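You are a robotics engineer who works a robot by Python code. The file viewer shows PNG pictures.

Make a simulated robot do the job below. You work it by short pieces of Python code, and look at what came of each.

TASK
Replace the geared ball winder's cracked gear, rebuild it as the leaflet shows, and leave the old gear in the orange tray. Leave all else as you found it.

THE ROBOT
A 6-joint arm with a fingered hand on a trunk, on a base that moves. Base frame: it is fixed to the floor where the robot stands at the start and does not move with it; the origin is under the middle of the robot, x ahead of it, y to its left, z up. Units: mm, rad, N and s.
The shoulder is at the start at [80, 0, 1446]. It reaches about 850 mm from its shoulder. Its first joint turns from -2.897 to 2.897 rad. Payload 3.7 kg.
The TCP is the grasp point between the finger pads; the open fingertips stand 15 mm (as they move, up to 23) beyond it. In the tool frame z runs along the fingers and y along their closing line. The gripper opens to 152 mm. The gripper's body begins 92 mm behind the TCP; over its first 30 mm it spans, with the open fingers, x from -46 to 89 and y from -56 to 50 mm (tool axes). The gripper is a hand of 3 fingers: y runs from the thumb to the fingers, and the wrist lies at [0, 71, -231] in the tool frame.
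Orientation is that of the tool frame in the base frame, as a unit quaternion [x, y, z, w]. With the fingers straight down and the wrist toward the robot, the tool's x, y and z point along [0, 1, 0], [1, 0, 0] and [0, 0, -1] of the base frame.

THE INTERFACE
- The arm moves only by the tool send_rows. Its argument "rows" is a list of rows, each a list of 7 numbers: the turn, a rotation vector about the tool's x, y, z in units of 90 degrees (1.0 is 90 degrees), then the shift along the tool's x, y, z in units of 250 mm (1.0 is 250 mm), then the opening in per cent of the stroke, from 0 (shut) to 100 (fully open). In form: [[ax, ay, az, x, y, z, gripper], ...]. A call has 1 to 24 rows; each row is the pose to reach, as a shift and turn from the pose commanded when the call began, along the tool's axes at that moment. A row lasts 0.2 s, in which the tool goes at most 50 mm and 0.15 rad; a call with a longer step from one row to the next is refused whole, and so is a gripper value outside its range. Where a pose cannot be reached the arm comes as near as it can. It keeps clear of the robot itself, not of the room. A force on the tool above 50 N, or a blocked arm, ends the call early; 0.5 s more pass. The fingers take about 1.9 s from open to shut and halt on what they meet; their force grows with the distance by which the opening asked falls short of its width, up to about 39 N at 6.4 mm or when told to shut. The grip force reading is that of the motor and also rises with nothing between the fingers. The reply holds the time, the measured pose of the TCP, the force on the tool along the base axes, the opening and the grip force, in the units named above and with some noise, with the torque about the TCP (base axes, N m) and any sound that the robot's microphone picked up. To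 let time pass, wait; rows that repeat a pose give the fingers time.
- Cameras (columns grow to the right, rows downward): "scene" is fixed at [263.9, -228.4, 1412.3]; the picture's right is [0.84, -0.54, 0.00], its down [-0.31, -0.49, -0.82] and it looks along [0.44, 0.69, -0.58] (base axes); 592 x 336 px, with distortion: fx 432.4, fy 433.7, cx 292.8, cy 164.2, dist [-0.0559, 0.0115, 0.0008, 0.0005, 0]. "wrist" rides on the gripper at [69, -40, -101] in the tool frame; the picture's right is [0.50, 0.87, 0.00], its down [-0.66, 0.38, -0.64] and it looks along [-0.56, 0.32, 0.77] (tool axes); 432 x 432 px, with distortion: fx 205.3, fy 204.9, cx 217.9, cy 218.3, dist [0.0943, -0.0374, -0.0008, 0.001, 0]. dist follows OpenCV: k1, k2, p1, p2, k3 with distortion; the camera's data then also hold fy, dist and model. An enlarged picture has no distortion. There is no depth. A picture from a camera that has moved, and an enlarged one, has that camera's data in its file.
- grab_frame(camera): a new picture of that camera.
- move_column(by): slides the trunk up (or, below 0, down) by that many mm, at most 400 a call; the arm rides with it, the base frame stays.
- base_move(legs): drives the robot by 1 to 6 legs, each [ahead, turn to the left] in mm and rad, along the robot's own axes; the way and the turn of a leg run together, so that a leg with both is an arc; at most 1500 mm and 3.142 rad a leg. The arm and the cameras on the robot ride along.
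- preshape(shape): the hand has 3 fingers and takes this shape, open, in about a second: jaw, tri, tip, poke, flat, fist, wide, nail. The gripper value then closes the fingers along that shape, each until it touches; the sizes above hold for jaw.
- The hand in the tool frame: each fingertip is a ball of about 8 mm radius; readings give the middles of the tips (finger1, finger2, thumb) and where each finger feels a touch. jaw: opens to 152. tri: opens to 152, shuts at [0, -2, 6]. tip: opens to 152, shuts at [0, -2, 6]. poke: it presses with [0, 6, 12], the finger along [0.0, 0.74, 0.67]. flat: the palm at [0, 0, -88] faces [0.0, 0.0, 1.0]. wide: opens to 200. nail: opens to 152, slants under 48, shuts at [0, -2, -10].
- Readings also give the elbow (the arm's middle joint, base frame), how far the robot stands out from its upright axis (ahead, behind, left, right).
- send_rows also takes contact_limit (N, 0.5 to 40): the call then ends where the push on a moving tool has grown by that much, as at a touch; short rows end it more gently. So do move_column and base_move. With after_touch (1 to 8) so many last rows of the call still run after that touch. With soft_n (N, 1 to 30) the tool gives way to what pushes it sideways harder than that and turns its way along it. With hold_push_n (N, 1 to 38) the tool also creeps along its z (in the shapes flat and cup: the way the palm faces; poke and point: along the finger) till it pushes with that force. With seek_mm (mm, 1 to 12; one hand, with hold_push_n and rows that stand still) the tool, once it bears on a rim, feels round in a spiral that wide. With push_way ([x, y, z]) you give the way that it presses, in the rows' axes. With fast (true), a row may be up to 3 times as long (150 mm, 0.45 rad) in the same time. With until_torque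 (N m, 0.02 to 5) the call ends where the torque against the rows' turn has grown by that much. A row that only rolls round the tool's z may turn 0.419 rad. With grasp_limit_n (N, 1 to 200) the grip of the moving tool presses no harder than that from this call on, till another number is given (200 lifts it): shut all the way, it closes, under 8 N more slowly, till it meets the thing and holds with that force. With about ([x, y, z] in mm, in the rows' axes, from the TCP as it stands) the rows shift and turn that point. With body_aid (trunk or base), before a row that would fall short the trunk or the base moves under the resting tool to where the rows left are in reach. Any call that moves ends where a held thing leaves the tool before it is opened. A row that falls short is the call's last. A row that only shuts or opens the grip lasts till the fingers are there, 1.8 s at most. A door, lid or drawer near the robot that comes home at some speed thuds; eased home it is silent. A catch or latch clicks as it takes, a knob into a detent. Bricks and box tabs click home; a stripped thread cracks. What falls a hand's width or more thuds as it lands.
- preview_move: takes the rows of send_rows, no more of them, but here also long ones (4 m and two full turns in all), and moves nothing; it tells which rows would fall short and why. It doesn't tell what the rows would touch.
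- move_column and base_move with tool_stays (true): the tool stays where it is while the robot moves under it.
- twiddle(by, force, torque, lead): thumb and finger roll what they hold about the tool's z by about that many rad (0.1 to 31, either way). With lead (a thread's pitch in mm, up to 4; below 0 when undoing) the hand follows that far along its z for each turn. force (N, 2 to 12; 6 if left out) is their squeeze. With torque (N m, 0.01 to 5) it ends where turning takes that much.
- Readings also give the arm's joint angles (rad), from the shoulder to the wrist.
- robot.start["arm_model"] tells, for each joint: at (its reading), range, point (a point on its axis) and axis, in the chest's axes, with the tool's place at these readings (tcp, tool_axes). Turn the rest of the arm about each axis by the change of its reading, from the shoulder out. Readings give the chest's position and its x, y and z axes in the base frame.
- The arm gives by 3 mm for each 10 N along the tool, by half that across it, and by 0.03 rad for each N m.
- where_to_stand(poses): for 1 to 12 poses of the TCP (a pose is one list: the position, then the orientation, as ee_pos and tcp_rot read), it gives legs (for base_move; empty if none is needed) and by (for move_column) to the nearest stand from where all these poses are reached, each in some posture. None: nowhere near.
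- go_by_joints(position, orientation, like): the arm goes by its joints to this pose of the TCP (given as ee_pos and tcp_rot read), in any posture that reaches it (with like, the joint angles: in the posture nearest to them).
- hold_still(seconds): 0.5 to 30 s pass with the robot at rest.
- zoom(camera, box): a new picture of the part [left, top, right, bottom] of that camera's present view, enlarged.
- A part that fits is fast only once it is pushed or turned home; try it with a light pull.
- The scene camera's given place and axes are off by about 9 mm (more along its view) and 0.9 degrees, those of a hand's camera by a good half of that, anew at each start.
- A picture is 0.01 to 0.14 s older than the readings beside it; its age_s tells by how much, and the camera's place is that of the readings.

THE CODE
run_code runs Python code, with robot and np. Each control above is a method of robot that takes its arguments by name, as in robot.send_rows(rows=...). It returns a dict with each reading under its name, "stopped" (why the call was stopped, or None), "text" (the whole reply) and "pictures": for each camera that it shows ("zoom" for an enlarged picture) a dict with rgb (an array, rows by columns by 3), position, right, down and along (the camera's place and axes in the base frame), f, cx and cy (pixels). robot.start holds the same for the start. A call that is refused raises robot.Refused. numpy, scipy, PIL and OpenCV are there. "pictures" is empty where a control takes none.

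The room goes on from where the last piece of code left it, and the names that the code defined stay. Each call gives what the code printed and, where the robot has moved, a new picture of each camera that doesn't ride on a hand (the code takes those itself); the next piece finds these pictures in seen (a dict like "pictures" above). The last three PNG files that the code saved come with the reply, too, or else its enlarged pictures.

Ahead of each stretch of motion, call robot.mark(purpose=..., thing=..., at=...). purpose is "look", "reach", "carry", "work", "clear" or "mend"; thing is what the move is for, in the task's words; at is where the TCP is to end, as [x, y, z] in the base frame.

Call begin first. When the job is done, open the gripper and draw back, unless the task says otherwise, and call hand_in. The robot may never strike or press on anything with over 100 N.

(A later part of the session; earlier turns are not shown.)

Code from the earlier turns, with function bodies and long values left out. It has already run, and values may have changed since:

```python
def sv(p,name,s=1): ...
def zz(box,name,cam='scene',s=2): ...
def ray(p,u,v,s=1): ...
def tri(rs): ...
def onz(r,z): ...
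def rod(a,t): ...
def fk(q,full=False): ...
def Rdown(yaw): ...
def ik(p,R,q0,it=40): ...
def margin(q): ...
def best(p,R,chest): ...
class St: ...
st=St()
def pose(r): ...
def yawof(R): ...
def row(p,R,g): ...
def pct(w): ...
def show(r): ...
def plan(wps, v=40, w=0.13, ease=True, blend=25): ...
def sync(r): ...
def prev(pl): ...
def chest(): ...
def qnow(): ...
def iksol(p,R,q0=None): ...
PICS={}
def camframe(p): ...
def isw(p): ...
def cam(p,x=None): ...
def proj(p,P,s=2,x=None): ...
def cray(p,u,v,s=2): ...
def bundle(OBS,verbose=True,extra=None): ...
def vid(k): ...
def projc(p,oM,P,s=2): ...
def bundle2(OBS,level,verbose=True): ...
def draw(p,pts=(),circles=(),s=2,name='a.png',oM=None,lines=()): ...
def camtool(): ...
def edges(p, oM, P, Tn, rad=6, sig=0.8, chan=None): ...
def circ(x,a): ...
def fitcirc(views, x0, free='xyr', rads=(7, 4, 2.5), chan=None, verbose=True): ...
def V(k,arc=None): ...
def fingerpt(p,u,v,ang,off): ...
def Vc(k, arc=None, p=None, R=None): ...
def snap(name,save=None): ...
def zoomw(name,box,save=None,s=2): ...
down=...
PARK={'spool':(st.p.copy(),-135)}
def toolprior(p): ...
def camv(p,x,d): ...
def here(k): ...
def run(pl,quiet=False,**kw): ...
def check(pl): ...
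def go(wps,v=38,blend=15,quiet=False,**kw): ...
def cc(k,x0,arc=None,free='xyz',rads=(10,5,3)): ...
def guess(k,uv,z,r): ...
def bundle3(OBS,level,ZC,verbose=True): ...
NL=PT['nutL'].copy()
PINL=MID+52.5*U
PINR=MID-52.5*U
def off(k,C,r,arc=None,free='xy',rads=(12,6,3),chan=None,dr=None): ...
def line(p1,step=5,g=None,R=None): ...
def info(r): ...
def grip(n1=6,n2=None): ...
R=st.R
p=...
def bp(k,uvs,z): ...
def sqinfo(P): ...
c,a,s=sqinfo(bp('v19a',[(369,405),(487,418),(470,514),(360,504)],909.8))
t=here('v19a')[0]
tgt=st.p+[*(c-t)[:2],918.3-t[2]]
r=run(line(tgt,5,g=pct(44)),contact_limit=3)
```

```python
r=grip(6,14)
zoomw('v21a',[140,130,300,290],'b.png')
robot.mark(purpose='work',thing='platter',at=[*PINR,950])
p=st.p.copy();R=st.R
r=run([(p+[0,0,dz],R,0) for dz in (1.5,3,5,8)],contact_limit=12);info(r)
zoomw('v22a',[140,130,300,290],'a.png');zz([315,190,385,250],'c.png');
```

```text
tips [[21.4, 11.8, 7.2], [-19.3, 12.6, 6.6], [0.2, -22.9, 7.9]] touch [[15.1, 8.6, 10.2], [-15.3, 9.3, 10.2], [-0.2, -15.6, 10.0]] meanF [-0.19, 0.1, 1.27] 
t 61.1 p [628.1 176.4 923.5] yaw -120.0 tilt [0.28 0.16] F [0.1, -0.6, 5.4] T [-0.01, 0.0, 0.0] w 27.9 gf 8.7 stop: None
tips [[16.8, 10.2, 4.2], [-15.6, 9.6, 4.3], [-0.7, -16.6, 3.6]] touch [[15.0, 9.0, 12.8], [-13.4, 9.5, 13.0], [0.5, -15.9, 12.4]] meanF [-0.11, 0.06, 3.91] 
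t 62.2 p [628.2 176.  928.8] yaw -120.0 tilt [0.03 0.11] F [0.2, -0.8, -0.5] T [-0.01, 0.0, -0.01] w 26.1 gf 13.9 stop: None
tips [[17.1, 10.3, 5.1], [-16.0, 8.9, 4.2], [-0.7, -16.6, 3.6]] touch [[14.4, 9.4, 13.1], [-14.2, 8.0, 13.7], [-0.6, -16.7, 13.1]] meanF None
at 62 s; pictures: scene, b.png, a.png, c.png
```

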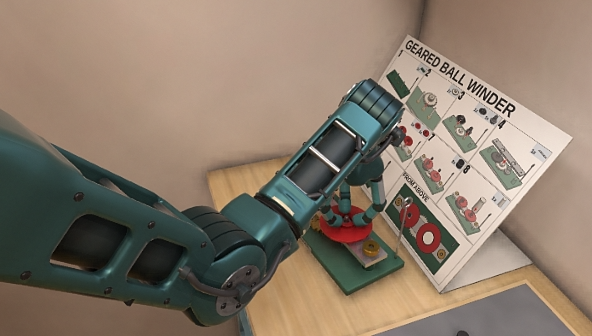

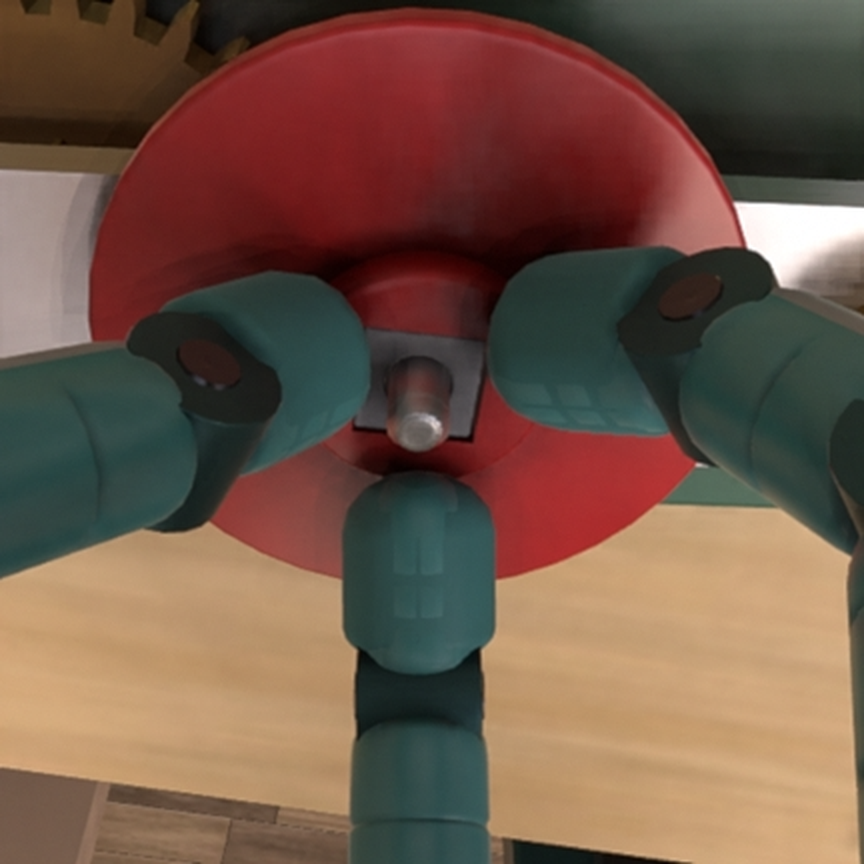

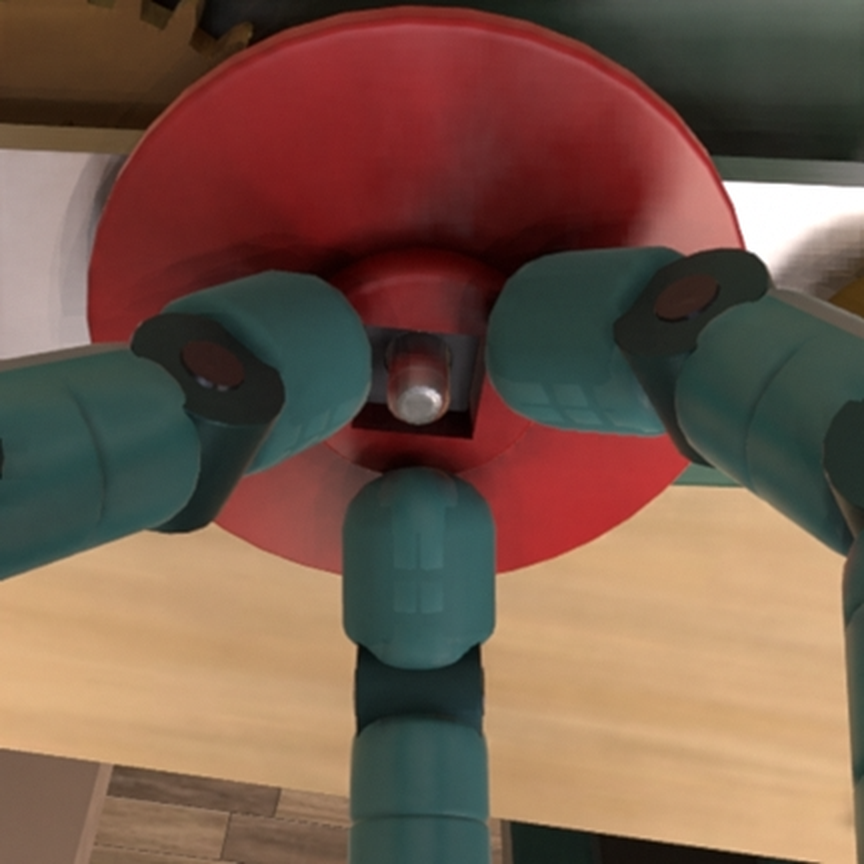

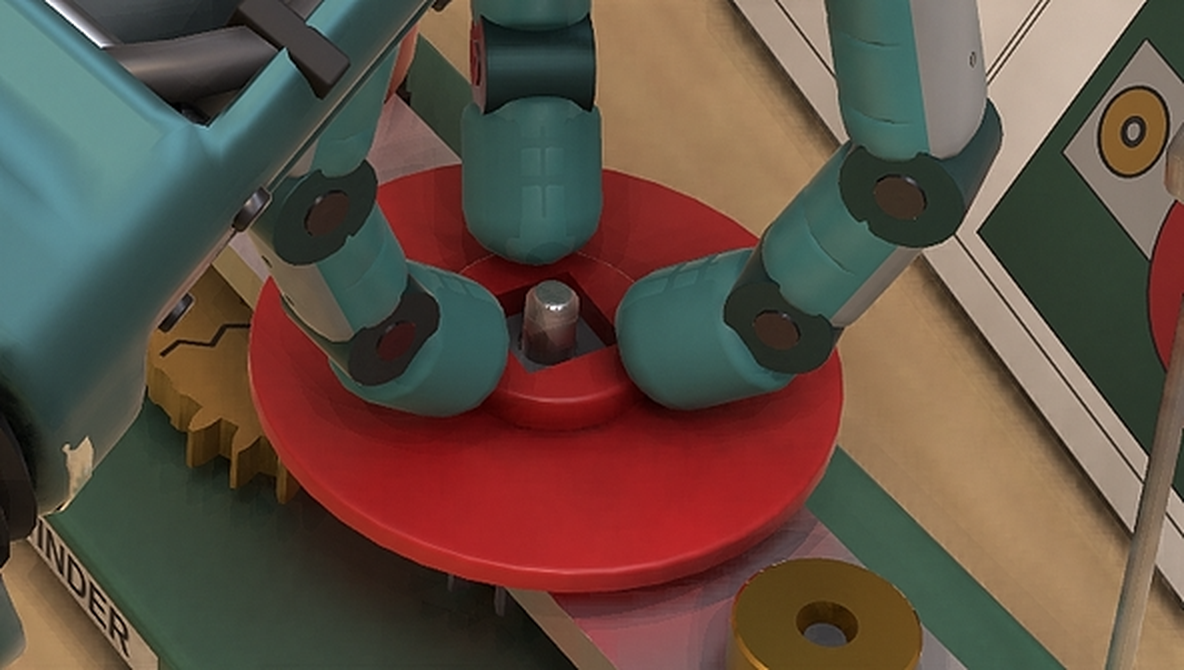

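```python
p=st.p.copy()
r=run([(p+[0,0,dz],R,0) for dz in (5,11,18,26)],contact_limit=8);info(r)
zoomw('v23a',[140,110,300,270],'a.png');PICS['S5']=zz([315,190,385,250],'c.png')
if not r['stopped'] and r['gripper_force']>8:
    robot.mark(purpose='carry',thing='platter',at=[545,-235,878])
    p=st.p.copy()
    r=go([((p[0]-8,p[1],962),-120,0),((585,130,962),-122,0),((575,20,950),-130,0),((545,-235,915),-145,0),((545,-235,888),-145,0)],v=30)
    r=down(870,step=3,limit=2.5);info(r)
    zoomw('m7a',[130,110,310,290],'b.png');snap('m7')
```

```text
t 63.7 p [627.5 174.6 953.8] yaw -120.0 tilt [0.03 0.11] F [1.3, 0.0, 0.1] T [0.01, -0.01, 0.01] w 26.1 gf 14.2 stop: None
tips [[17.1, 10.3, 5.1], [-16.0, 8.9, 4.2], [-0.7, -16.6, 3.6]] touch [[14.8, 8.7, 12.8], [-14.1, 9.0, 14.8], [-0.3, -16.9, 13.3]] meanF None 
t 67.4 p [ 545.8 -234.5  887.1] yaw -145.2 tilt [ 0. -0.] F [-0.1, 0.3, -0.2] T [0.0, -0.02, 0.0] w 26.3 gf 13.6 stop: None
t 68.6 p [ 545.  -235.   882.2] yaw -145.0 tilt [ 0.05 -0.15] F [0.3, 0.6, 1.1] T [-0.02, -0.02, -0.03] w 26.5 gf 14.3 stop: stopped in row 4: the force on the tool changed by as much as was asked; the commanded pose now lies on the row's line, as far along as the tool got
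tips [[17.1, 10.3, 5.1], [-16.0, 8.9, 4.2], [-0.7, -16.6, 3.6]] touch [[14.9, 7.6, 12.4], [-13.2, 7.8, 13.3], [-0.3, -17.2, 13.4]] meanF None
at 69 s; pictures: scene, a.png, c.png, b.png
```

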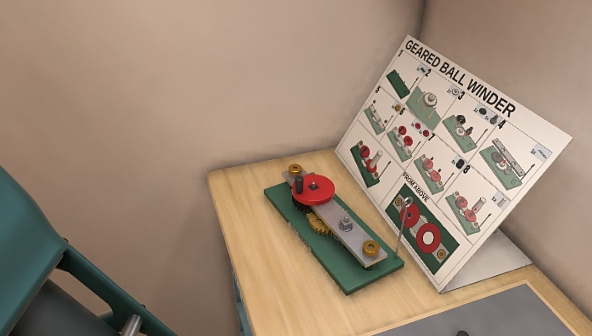

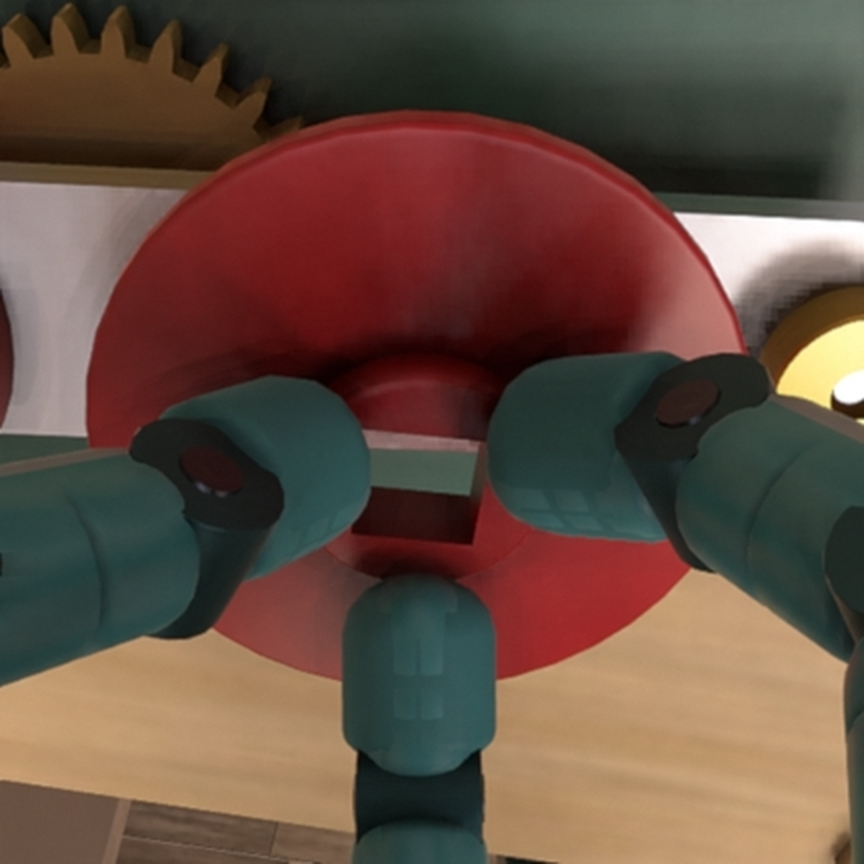

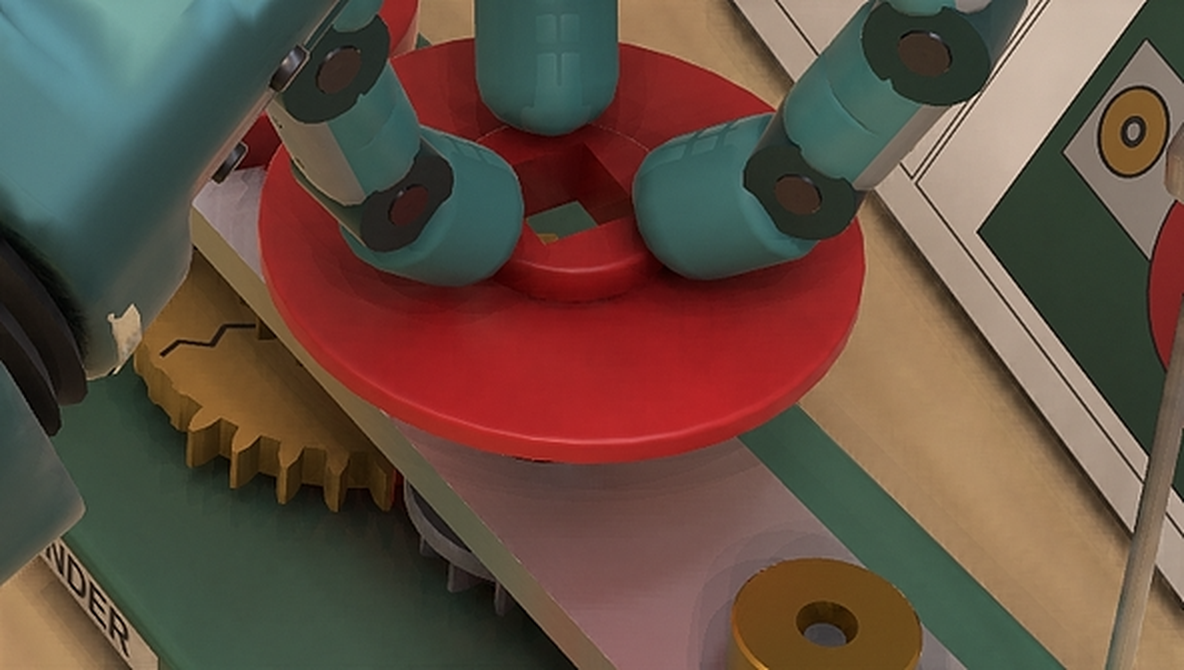

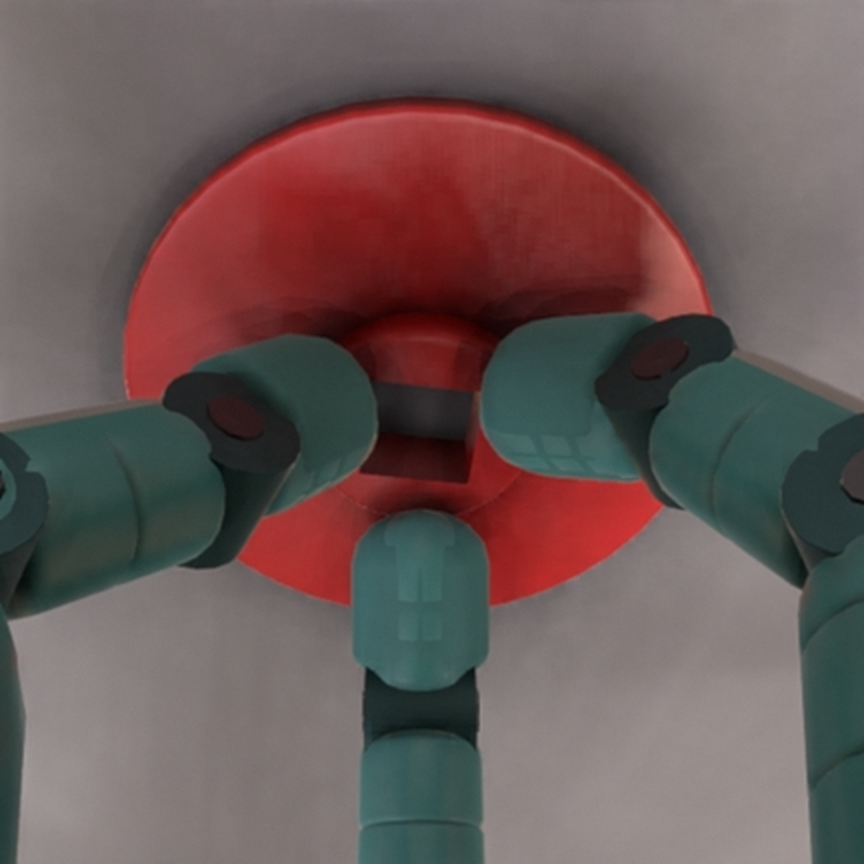

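```python
PARK['platter']=(st.p.copy(),-145,pose(st.last)[0])
robot.mark(purpose='clear',thing='platter',at=[545,-235,915])
r=run([(st.p,st.R,pct(46))])
zoomw('m8a',[130,110,310,290],'a.png');snap('m8')
PICS['S6']=zz([305,198,375,258],'b.png');PICS['S7']=zz([345,225,405,285],'c.png')
```

```text
t 69.6 p [ 544.7 -234.8  882. ] yaw -145.0 tilt [0.05 0.1 ] F [-0.9, -0.2, -0.1] T [-0.03, 0.01, 0.03] w 45.5 gf 0.1 stop: None
at 70 s; pictures: scene, a.png, b.png, c.png
```

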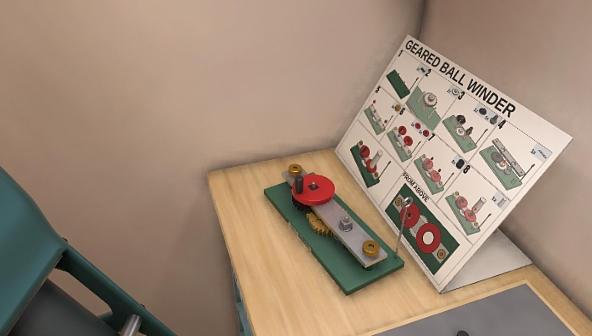

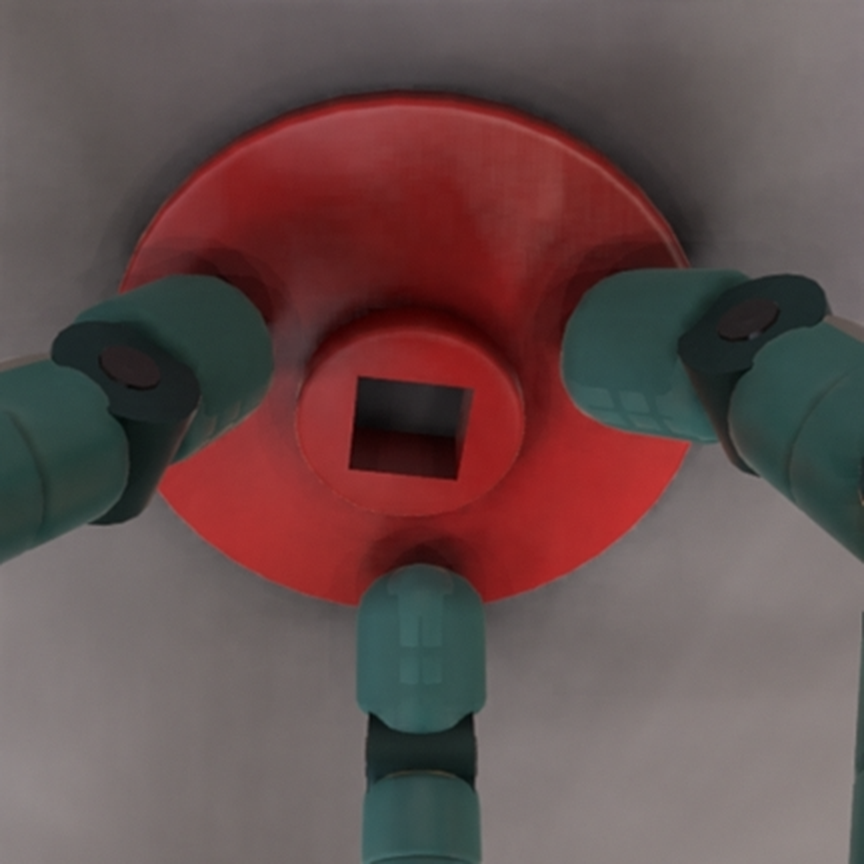

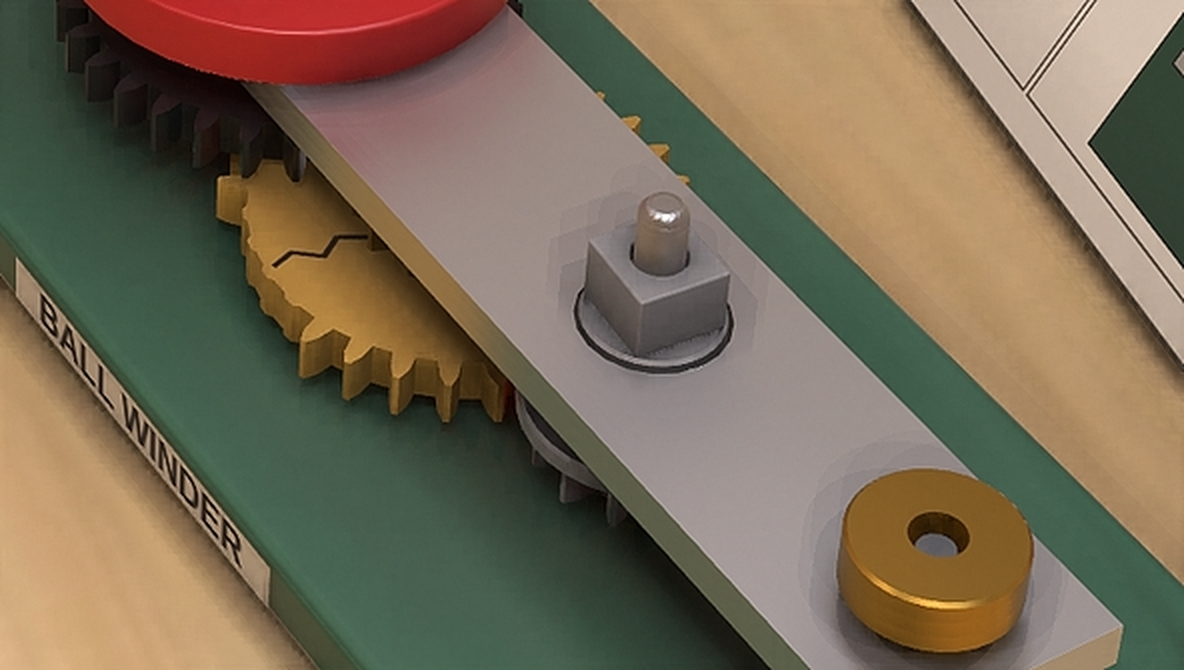

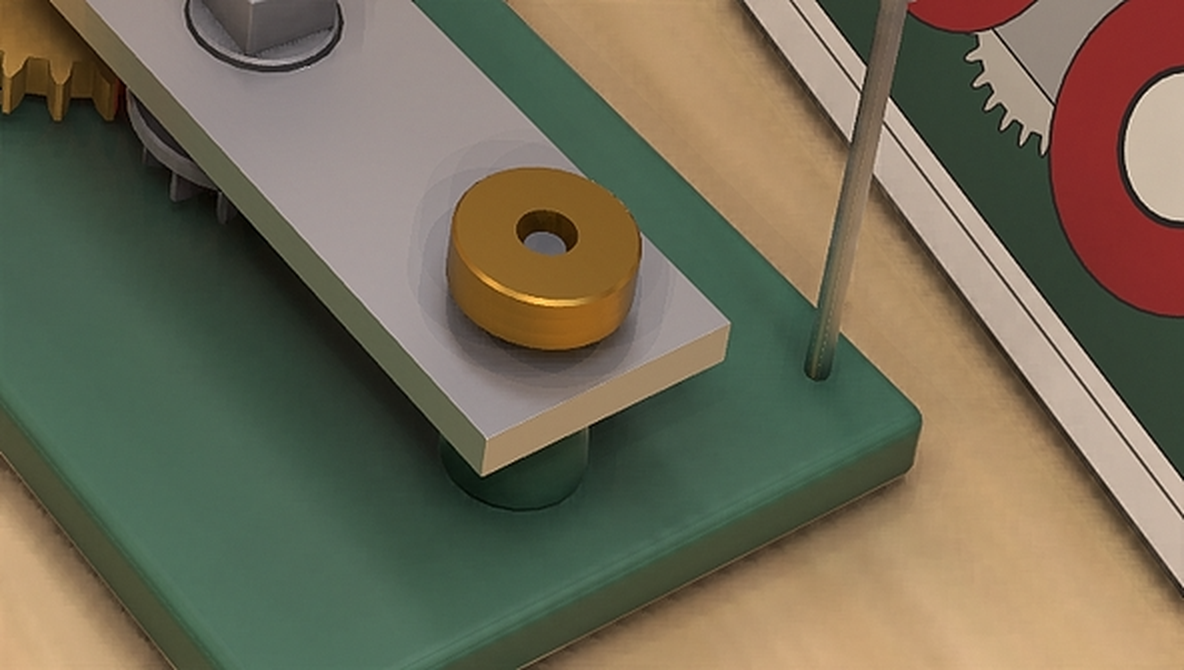

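```python
robot.mark(purpose='reach',thing='crank wheel',at=[*PINL,940])
p=st.p.copy()
r=go([((p[0],p[1],915),-145,None),((572,20,950),-130,pct(70)),((580,160,978),-122,pct(94)),((*PINL,980),-120,pct(96)),((*PINL,940),-120,pct(96))],v=38)
zoomw('v24a',[110,90,330,310],'a.png');snap('v24','b.png')
d=off('v24a',[*PINL,909.7],40,[(-60,-20),(20,60),(110,160),(200,250)],dr='a.png')
```

```text
t 73.7 p [633.4 282.3 941. ] yaw -119.8 tilt [-0.02  0.36] F [-0.2, 0.6, -0.4] T [-0.02, -0.01, 0.02] w 96.6 gf 0.1 stop: None
circle [634.24 281.35 909.7   40.  ] n 35 med 0.19
tool [633.24 282.26 940.71] offset [ 0.99 -0.91]
at 74 s; pictures: scene, b.png, a.png
```

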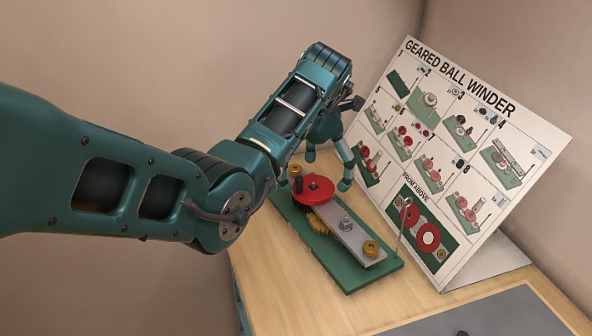

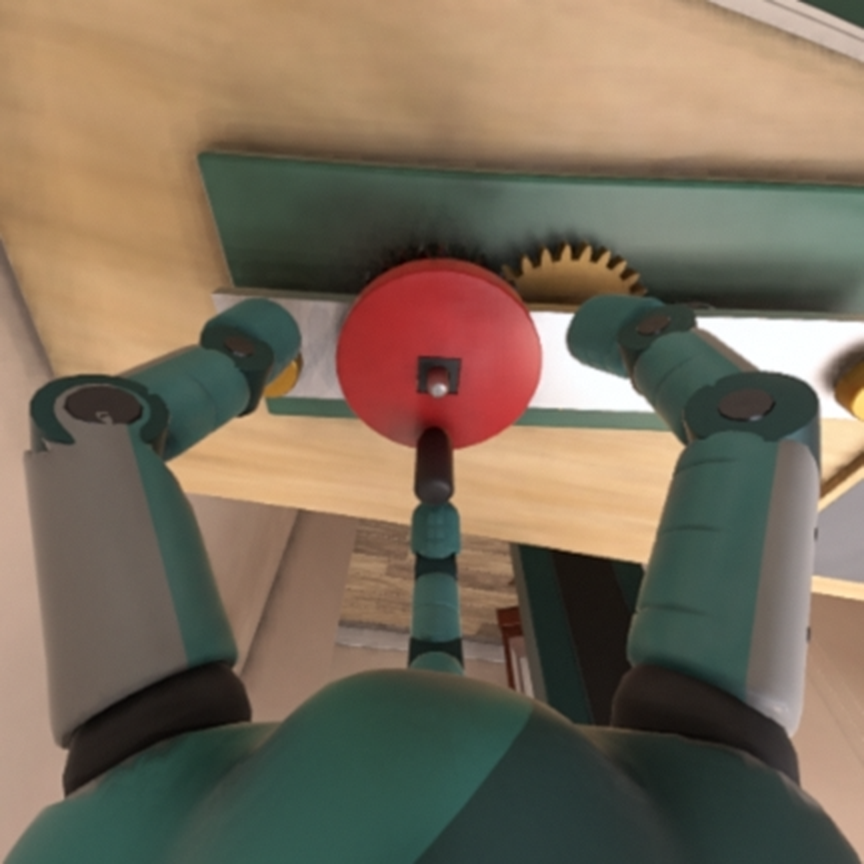

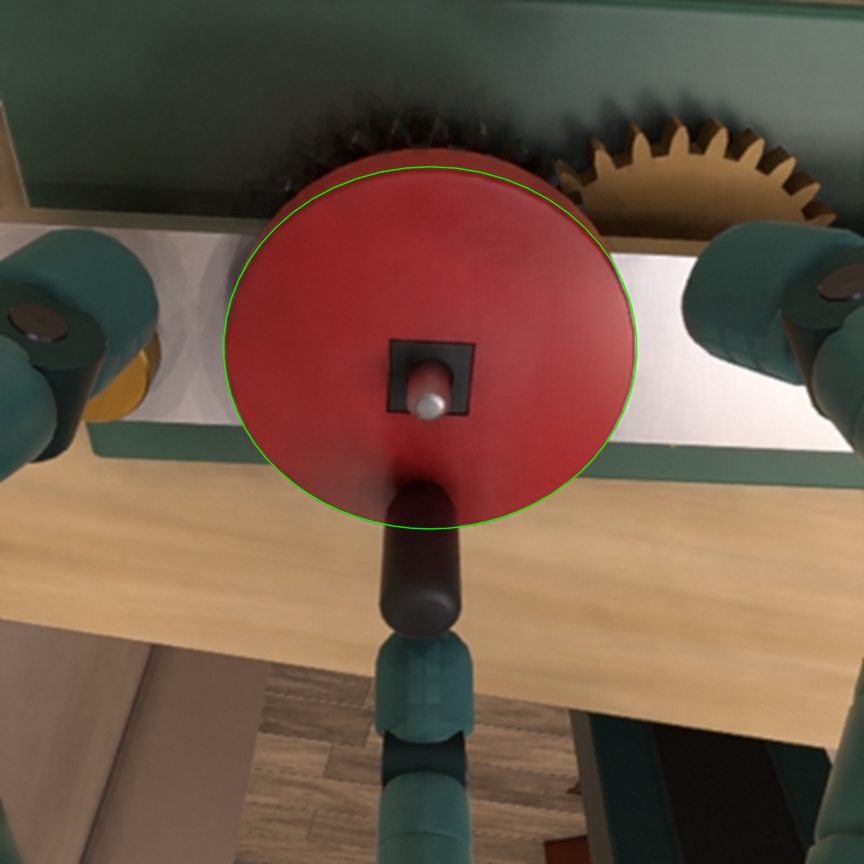

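```python
c,a,s=sqinfo(bp('v24a',[(390,339),(475,342),(469,415),(387,411)],910.2));t=here('v24a')[0];print(c,a,s,t)
tgt=st.p+[*(c-t)[:2],914.0-t[2]]
r=run(line(tgt,6,g=pct(90),R=Rdown(-122)),contact_limit=3);info(r)
r=grip(7)
zoomw('v25a',[110,110,330,330],'a.png');zz([275,155,355,225],'b.png');
```

```text
[634.12 281.17 910.2 ] -2.77105122700934 [16.28 16.1  16.58 16.59] [633.24 282.26 940.71]
t 75.1 p [633.5 279.4 914.4] yaw -121.8 tilt [ 0.22 -0.06] F [-0.4, -0.1, 0.0] T [0.02, 0.0, 0.03] w 91.6 gf 0.0 stop: None
tips [[47.3, 26.7, 7.2], [-47.2, 27.2, 6.6], [-0.3, -52.6, 6.0]] touch None meanF None 
t 76.5 p [633.5 279.9 914.6] yaw -121.7 tilt [ 0.22 -0.06] F [-0.4, 0.1, 0.5] T [-0.02, -0.01, -0.01] w 75.2 gf 7.1 stop: None
tips [[40.5, 22.6, 4.7], [-39.2, 23.4, 5.8], [0.0, -44.5, 5.8]] touch [[34.9, 20.8, 6.4], [-35.6, 20.2, 6.2], [0.7, -39.5, 6.2]] meanF [0.43, 0.57, -0.15]
at 77 s; pictures: scene, a.png, b.png
```

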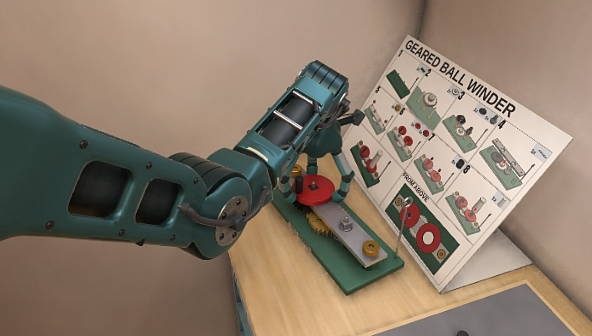

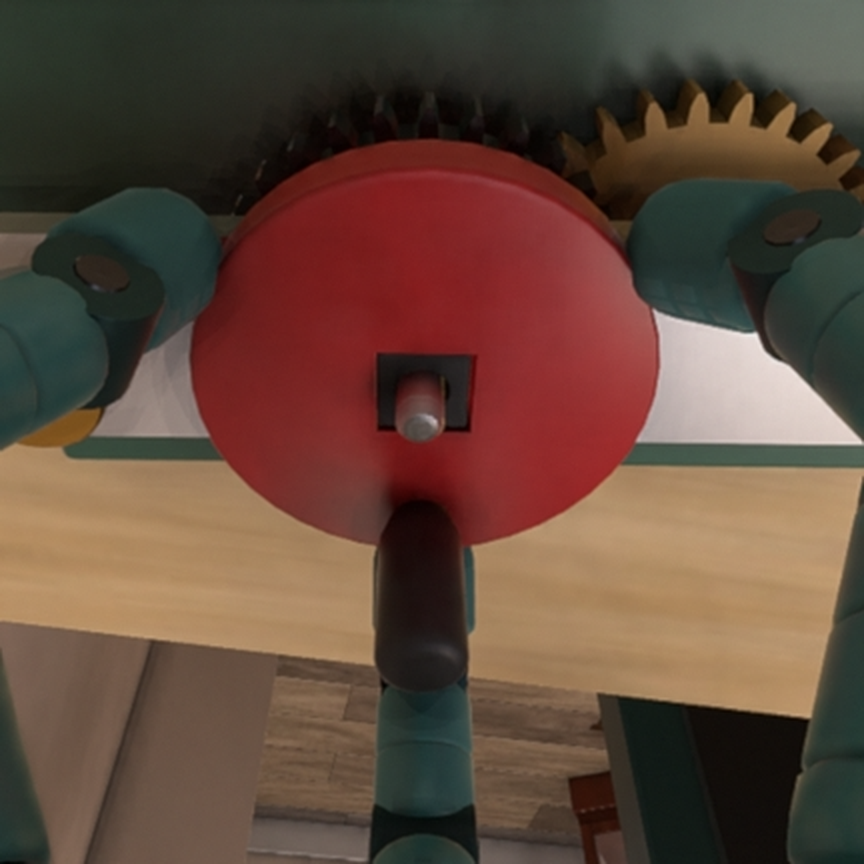

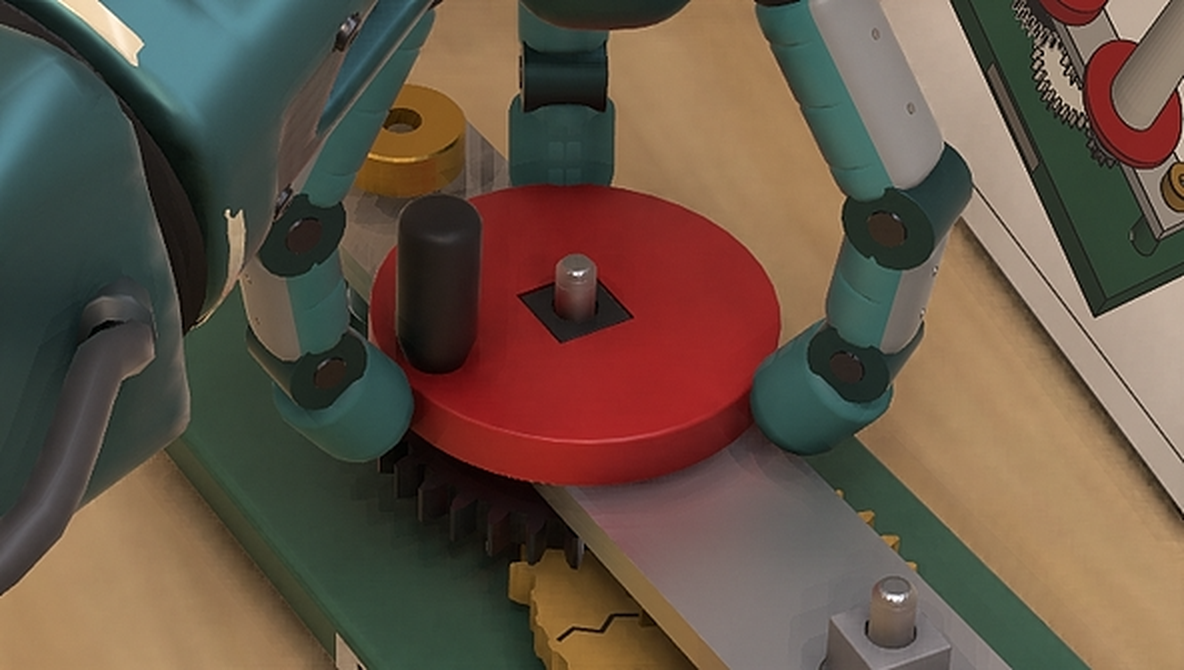

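```python
robot.mark(purpose='work',thing='crank wheel',at=[*PINL,948])
p=st.p+[0.3,0.8,0];R=st.R
r=run([(p+[0,0,dz],R,0) for dz in (1.5,4,8,14,20,27,34)],contact_limit=8,grasp_limit_n=10);info(r)
zoomw('v26a',[110,90,330,310],'a.png');zz([275,150,355,225],'b.png');
if not r['stopped'] and r['gripper_force']>6 and r['grip_width']>70:
    robot.mark(purpose='carry',thing='crank wheel',at=[548,-128,872])
    p=st.p.copy()
    r=go([((p[0]-5,p[1],958),-122,0),((572,170,958),-122,0),((565,20,945),-130,0),((548,-128,910),-140,0),((548,-128,879),-140,0)],v=30)
    r=down(862,step=3,limit=2.5);info(r)
    zoomw('m9a',[110,110,330,330],'c.png');snap('m9')
```

```text
t 78.7 p [634.  280.8 948.4] yaw -121.7 tilt [0.25 0.05] F [-0.4, 0.0, -0.6] T [-0.05, -0.01, 0.03] w 74.1 gf 10.7 stop: None
tips [[40.5, 22.6, 4.7], [-39.2, 23.4, 5.8], [0.0, -44.5, 5.8]] touch [[35.6, 21.6, 6.2], [-35.0, 20.3, 6.6], [0.9, -40.2, 6.9]] meanF None 
t 82.6 p [ 548.1 -128.4  878.6] yaw -139.8 tilt [-0.15 -0.06] F [-0.1, -0.7, -0.9] T [-0.02, -0.02, 0.0] w 74.1 gf 9.8 stop: None
t 83.8 p [ 548.  -128.2  873.9] yaw -139.8 tilt [-0.05 -0.1 ] F [0.2, -1.4, 0.2] T [0.0, 0.0, -0.01] w 74.0 gf 10.3 stop: stopped in row 4: the force on the tool changed by as much as was asked; the commanded pose now lies on the row's line, as far along as the tool got
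tips [[40.5, 22.6, 4.7], [-39.2, 23.4, 5.8], [0.0, -44.5, 5.8]] touch [[34.8, 20.9, 6.5], [-34.5, 19.6, 6.3], [1.0, -39.5, 5.5]] meanF None
at 84 s; pictures: scene, a.png, b.png, c.png
```

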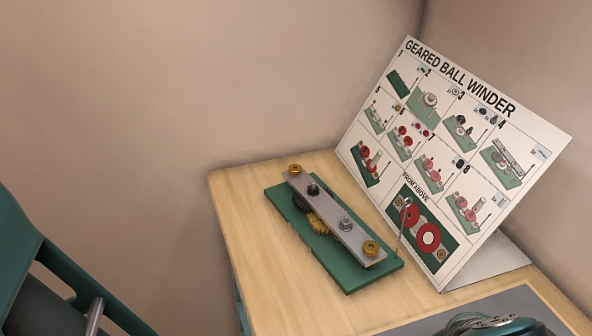

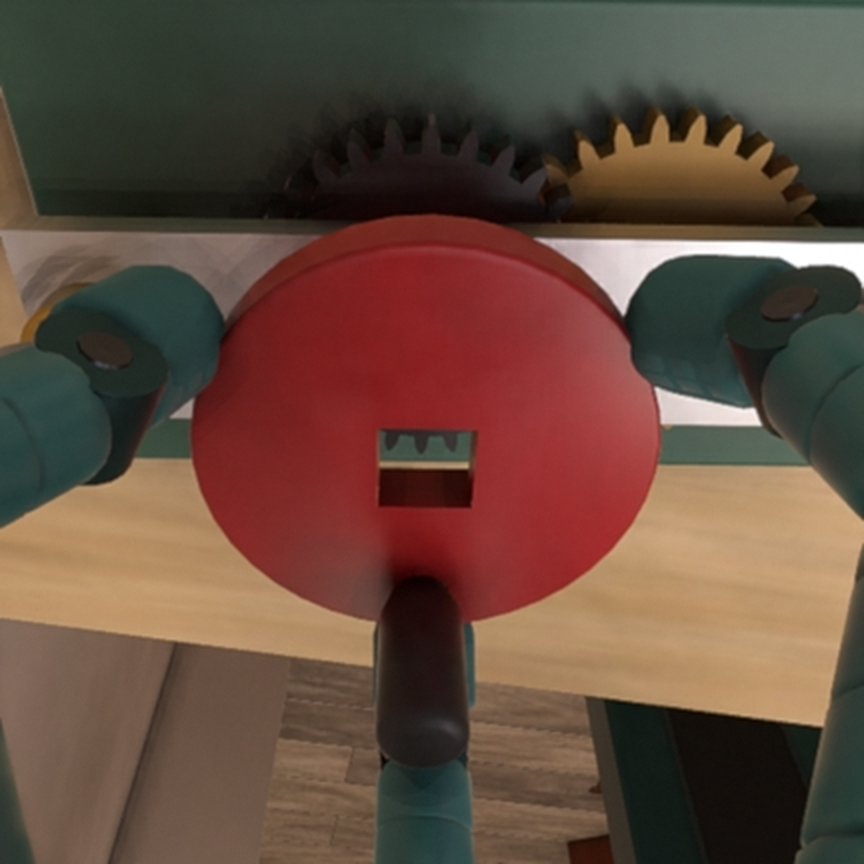

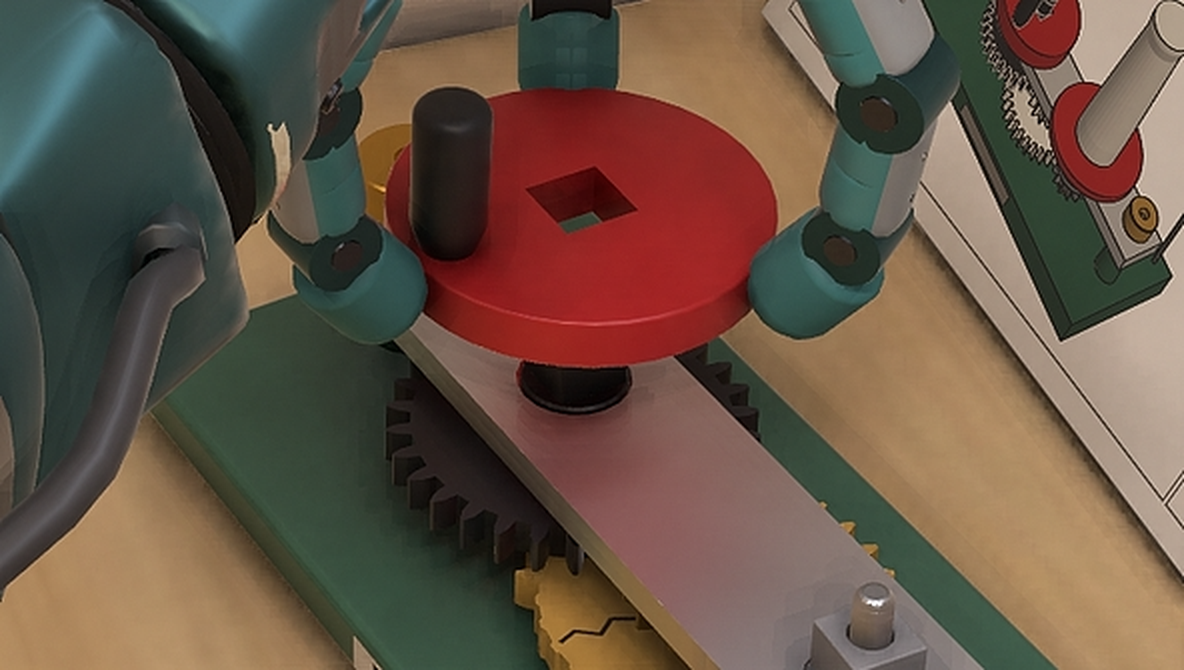

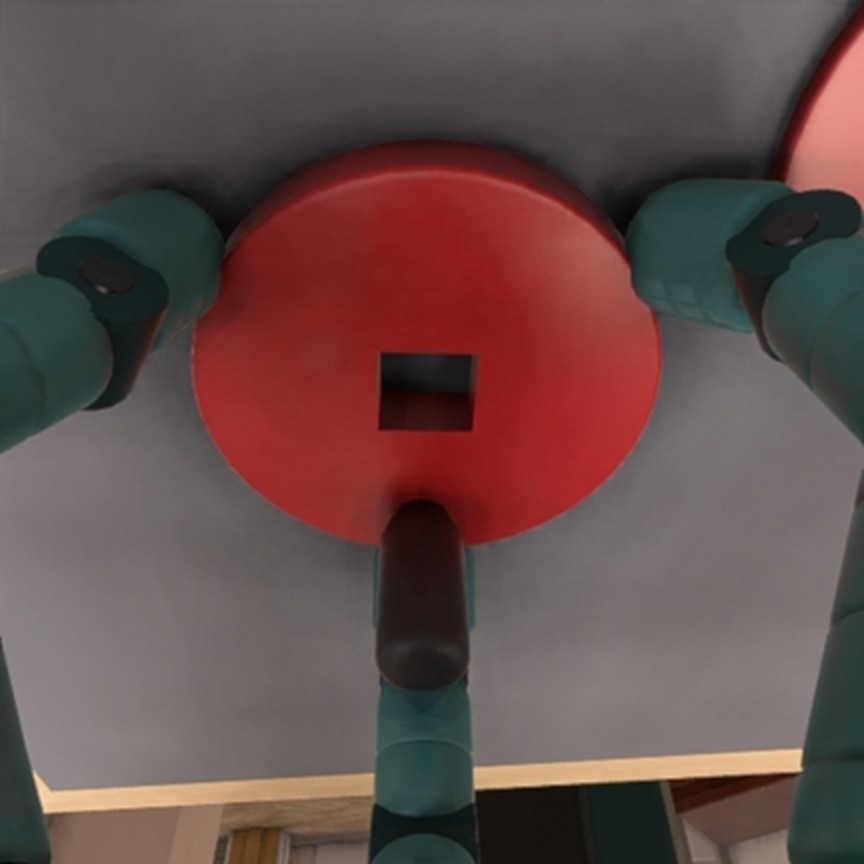

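```python
PARK['crank']=(st.p.copy(),-140,pose(st.last)[0])
robot.mark(purpose='clear',thing='crank wheel',at=[548,-128,930])
r=run([(st.p,st.R,pct(87))],quiet=True)
zoomw('m10a',[110,110,330,330],'c.png');PICS['S8']=zz([280,160,345,215],'b.png')
robot.mark(purpose='reach',thing='left thumb nut',at=[*NL[:2],950])
p=st.p.copy()
r=go([((p[0],p[1],935),-140,None),((570,20,955),-130,None),((580,190,965),-120,None),((*NL[:2],960),-118,pct(130)),((*NL[:2],945),-118,pct(152))],v=38)
r=robot.preshape(shape='tip');st.last=r;st.g=100;show(r);info(r);print(r['text'])
zoomw('v27a',[150,120,290,260],'a.png');snap('v27')
```

```text
t 88.7 p [637.7 348.3 944.8] yaw -118.1 tilt [0.17 0.19] F [-0.6, 0.5, 0.2] T [-0.01, -0.01, -0.01] w 138.5 gf 0.0 stop: None
t 89.7 p [638.  348.6 944.8] yaw -118.2 tilt [0.19 0.31] F [-0.8, -1.1, -1.1] T [0.01, -0.01, 0.01] w 151.7 gf 0.0 stop: None
tips [[72.2, 42.3, 5.6], [-73.7, 42.8, 6.5], [0.1, -83.4, 6.7]] touch None meanF None 
time: 89.7
ee_pos: [638.0, 348.6, 944.8]
tcp_rot: [0.97, -0.244, 0.001, -0.003]
wrist_force: [-0.8, -1.1, -1.1]
ft_torque: [0.01, -0.01, 0.01]
grip_width: 151.7
gripper_force: 0.0
shape: tip
fingertips: [[72.2, 42.3, 5.6], [-73.7, 42.8, 6.5], [0.1, -83.4, 6.7]]
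joint angles: [-0.56, 0.808, 0.0, 0.929, 0.361, -1.129, 2.571]
elbow: [377.8, 145.4, 1165.8]
trunk travel left (down, up): [-739.0, 101.0]
robot x, y, heading: [67.6, 0.5, 0.001]
stands out: [677.0, 268.0, 435.0, 304.0]
chest position: [70.2, -0.9, 1378.5]
chest axes: [[1.0, 0.0001, -0.0001], [-0.0001, 1.0, -0.0002], [0.0001, 0.0002, 1.0]]
at 90 s; pictures: scene, c.png, b.png, a.png
```

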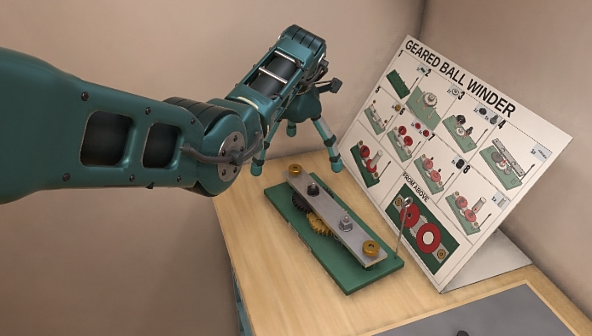

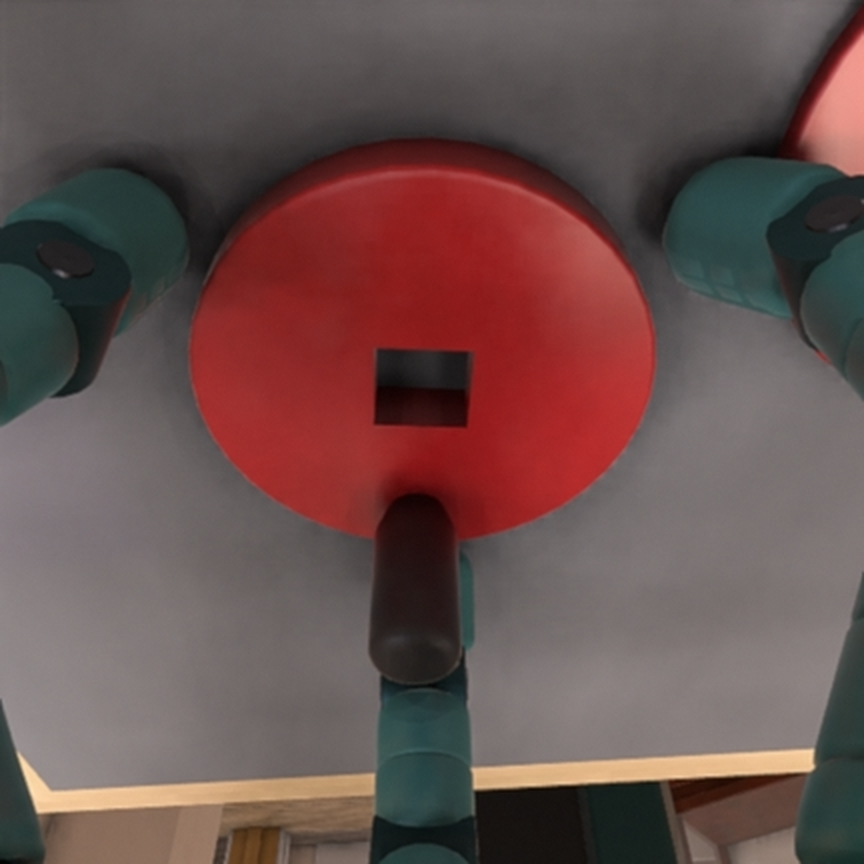

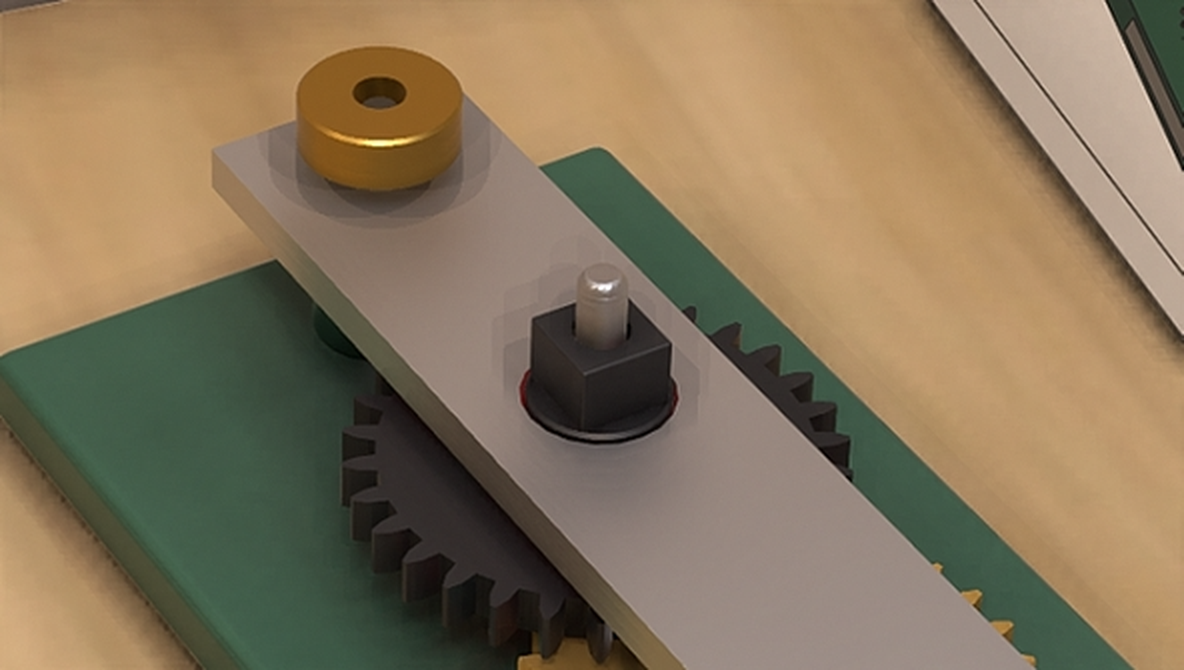

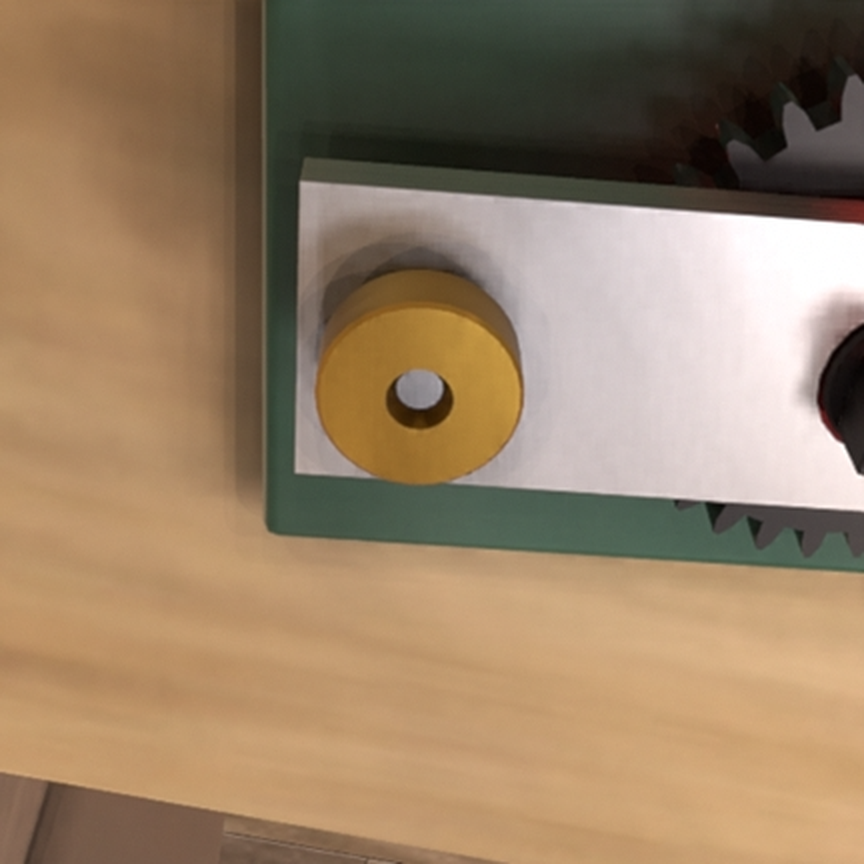

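```python
d=off('v27a',[*NL[:2],911.4],4.3,[(80,280)],free='xyr',rads=(6,3,2))
d2=off('v27a',[*NL[:2],911.0],13.3,[(70,290)],free='xyr',rads=(6,3,2))
t=here('v27a')[0]
tgt=st.p+[*d,915.8-t[2]]
p=st.p.copy()
pl=[(p+(tgt-p)*f,st.R,pct(g_)) for f,g_ in [(.05,135),(.12,118),(.2,101),(.28,85),(.36,69),(.44,53),(.52,38),(.6,36)]]
r=run(pl,quiet=True)
r=run(line(tgt,3),contact_limit=3);info(r)
zoomw('v28a',[160,150,280,270],'a.png');PICS['S9']=zz([270,145,325,195],'b.png')
```

```text
circle [637.68 348.37 911.4    4.28] n 50 med 0.03
tool [636.98 348.32 945.48] offset [0.7  0.05]
circle [637.81 348.36 911.    13.44] n 53 med 0.1
tool [636.98 348.32 945.48] offset [0.83 0.04]
t 93.0 p [636.  348.6 916.6] yaw -118.2 tilt [0.08 0.33] F [-0.3, -0.3, -0.6] T [0.01, 0.01, -0.01] w 37.5 gf 0.1 stop: None
tips [[23.0, 13.6, 5.8], [-22.8, 13.7, 6.0], [0.5, -26.0, 6.0]] touch None meanF None
at 93 s; pictures: scene, a.png, b.png
```

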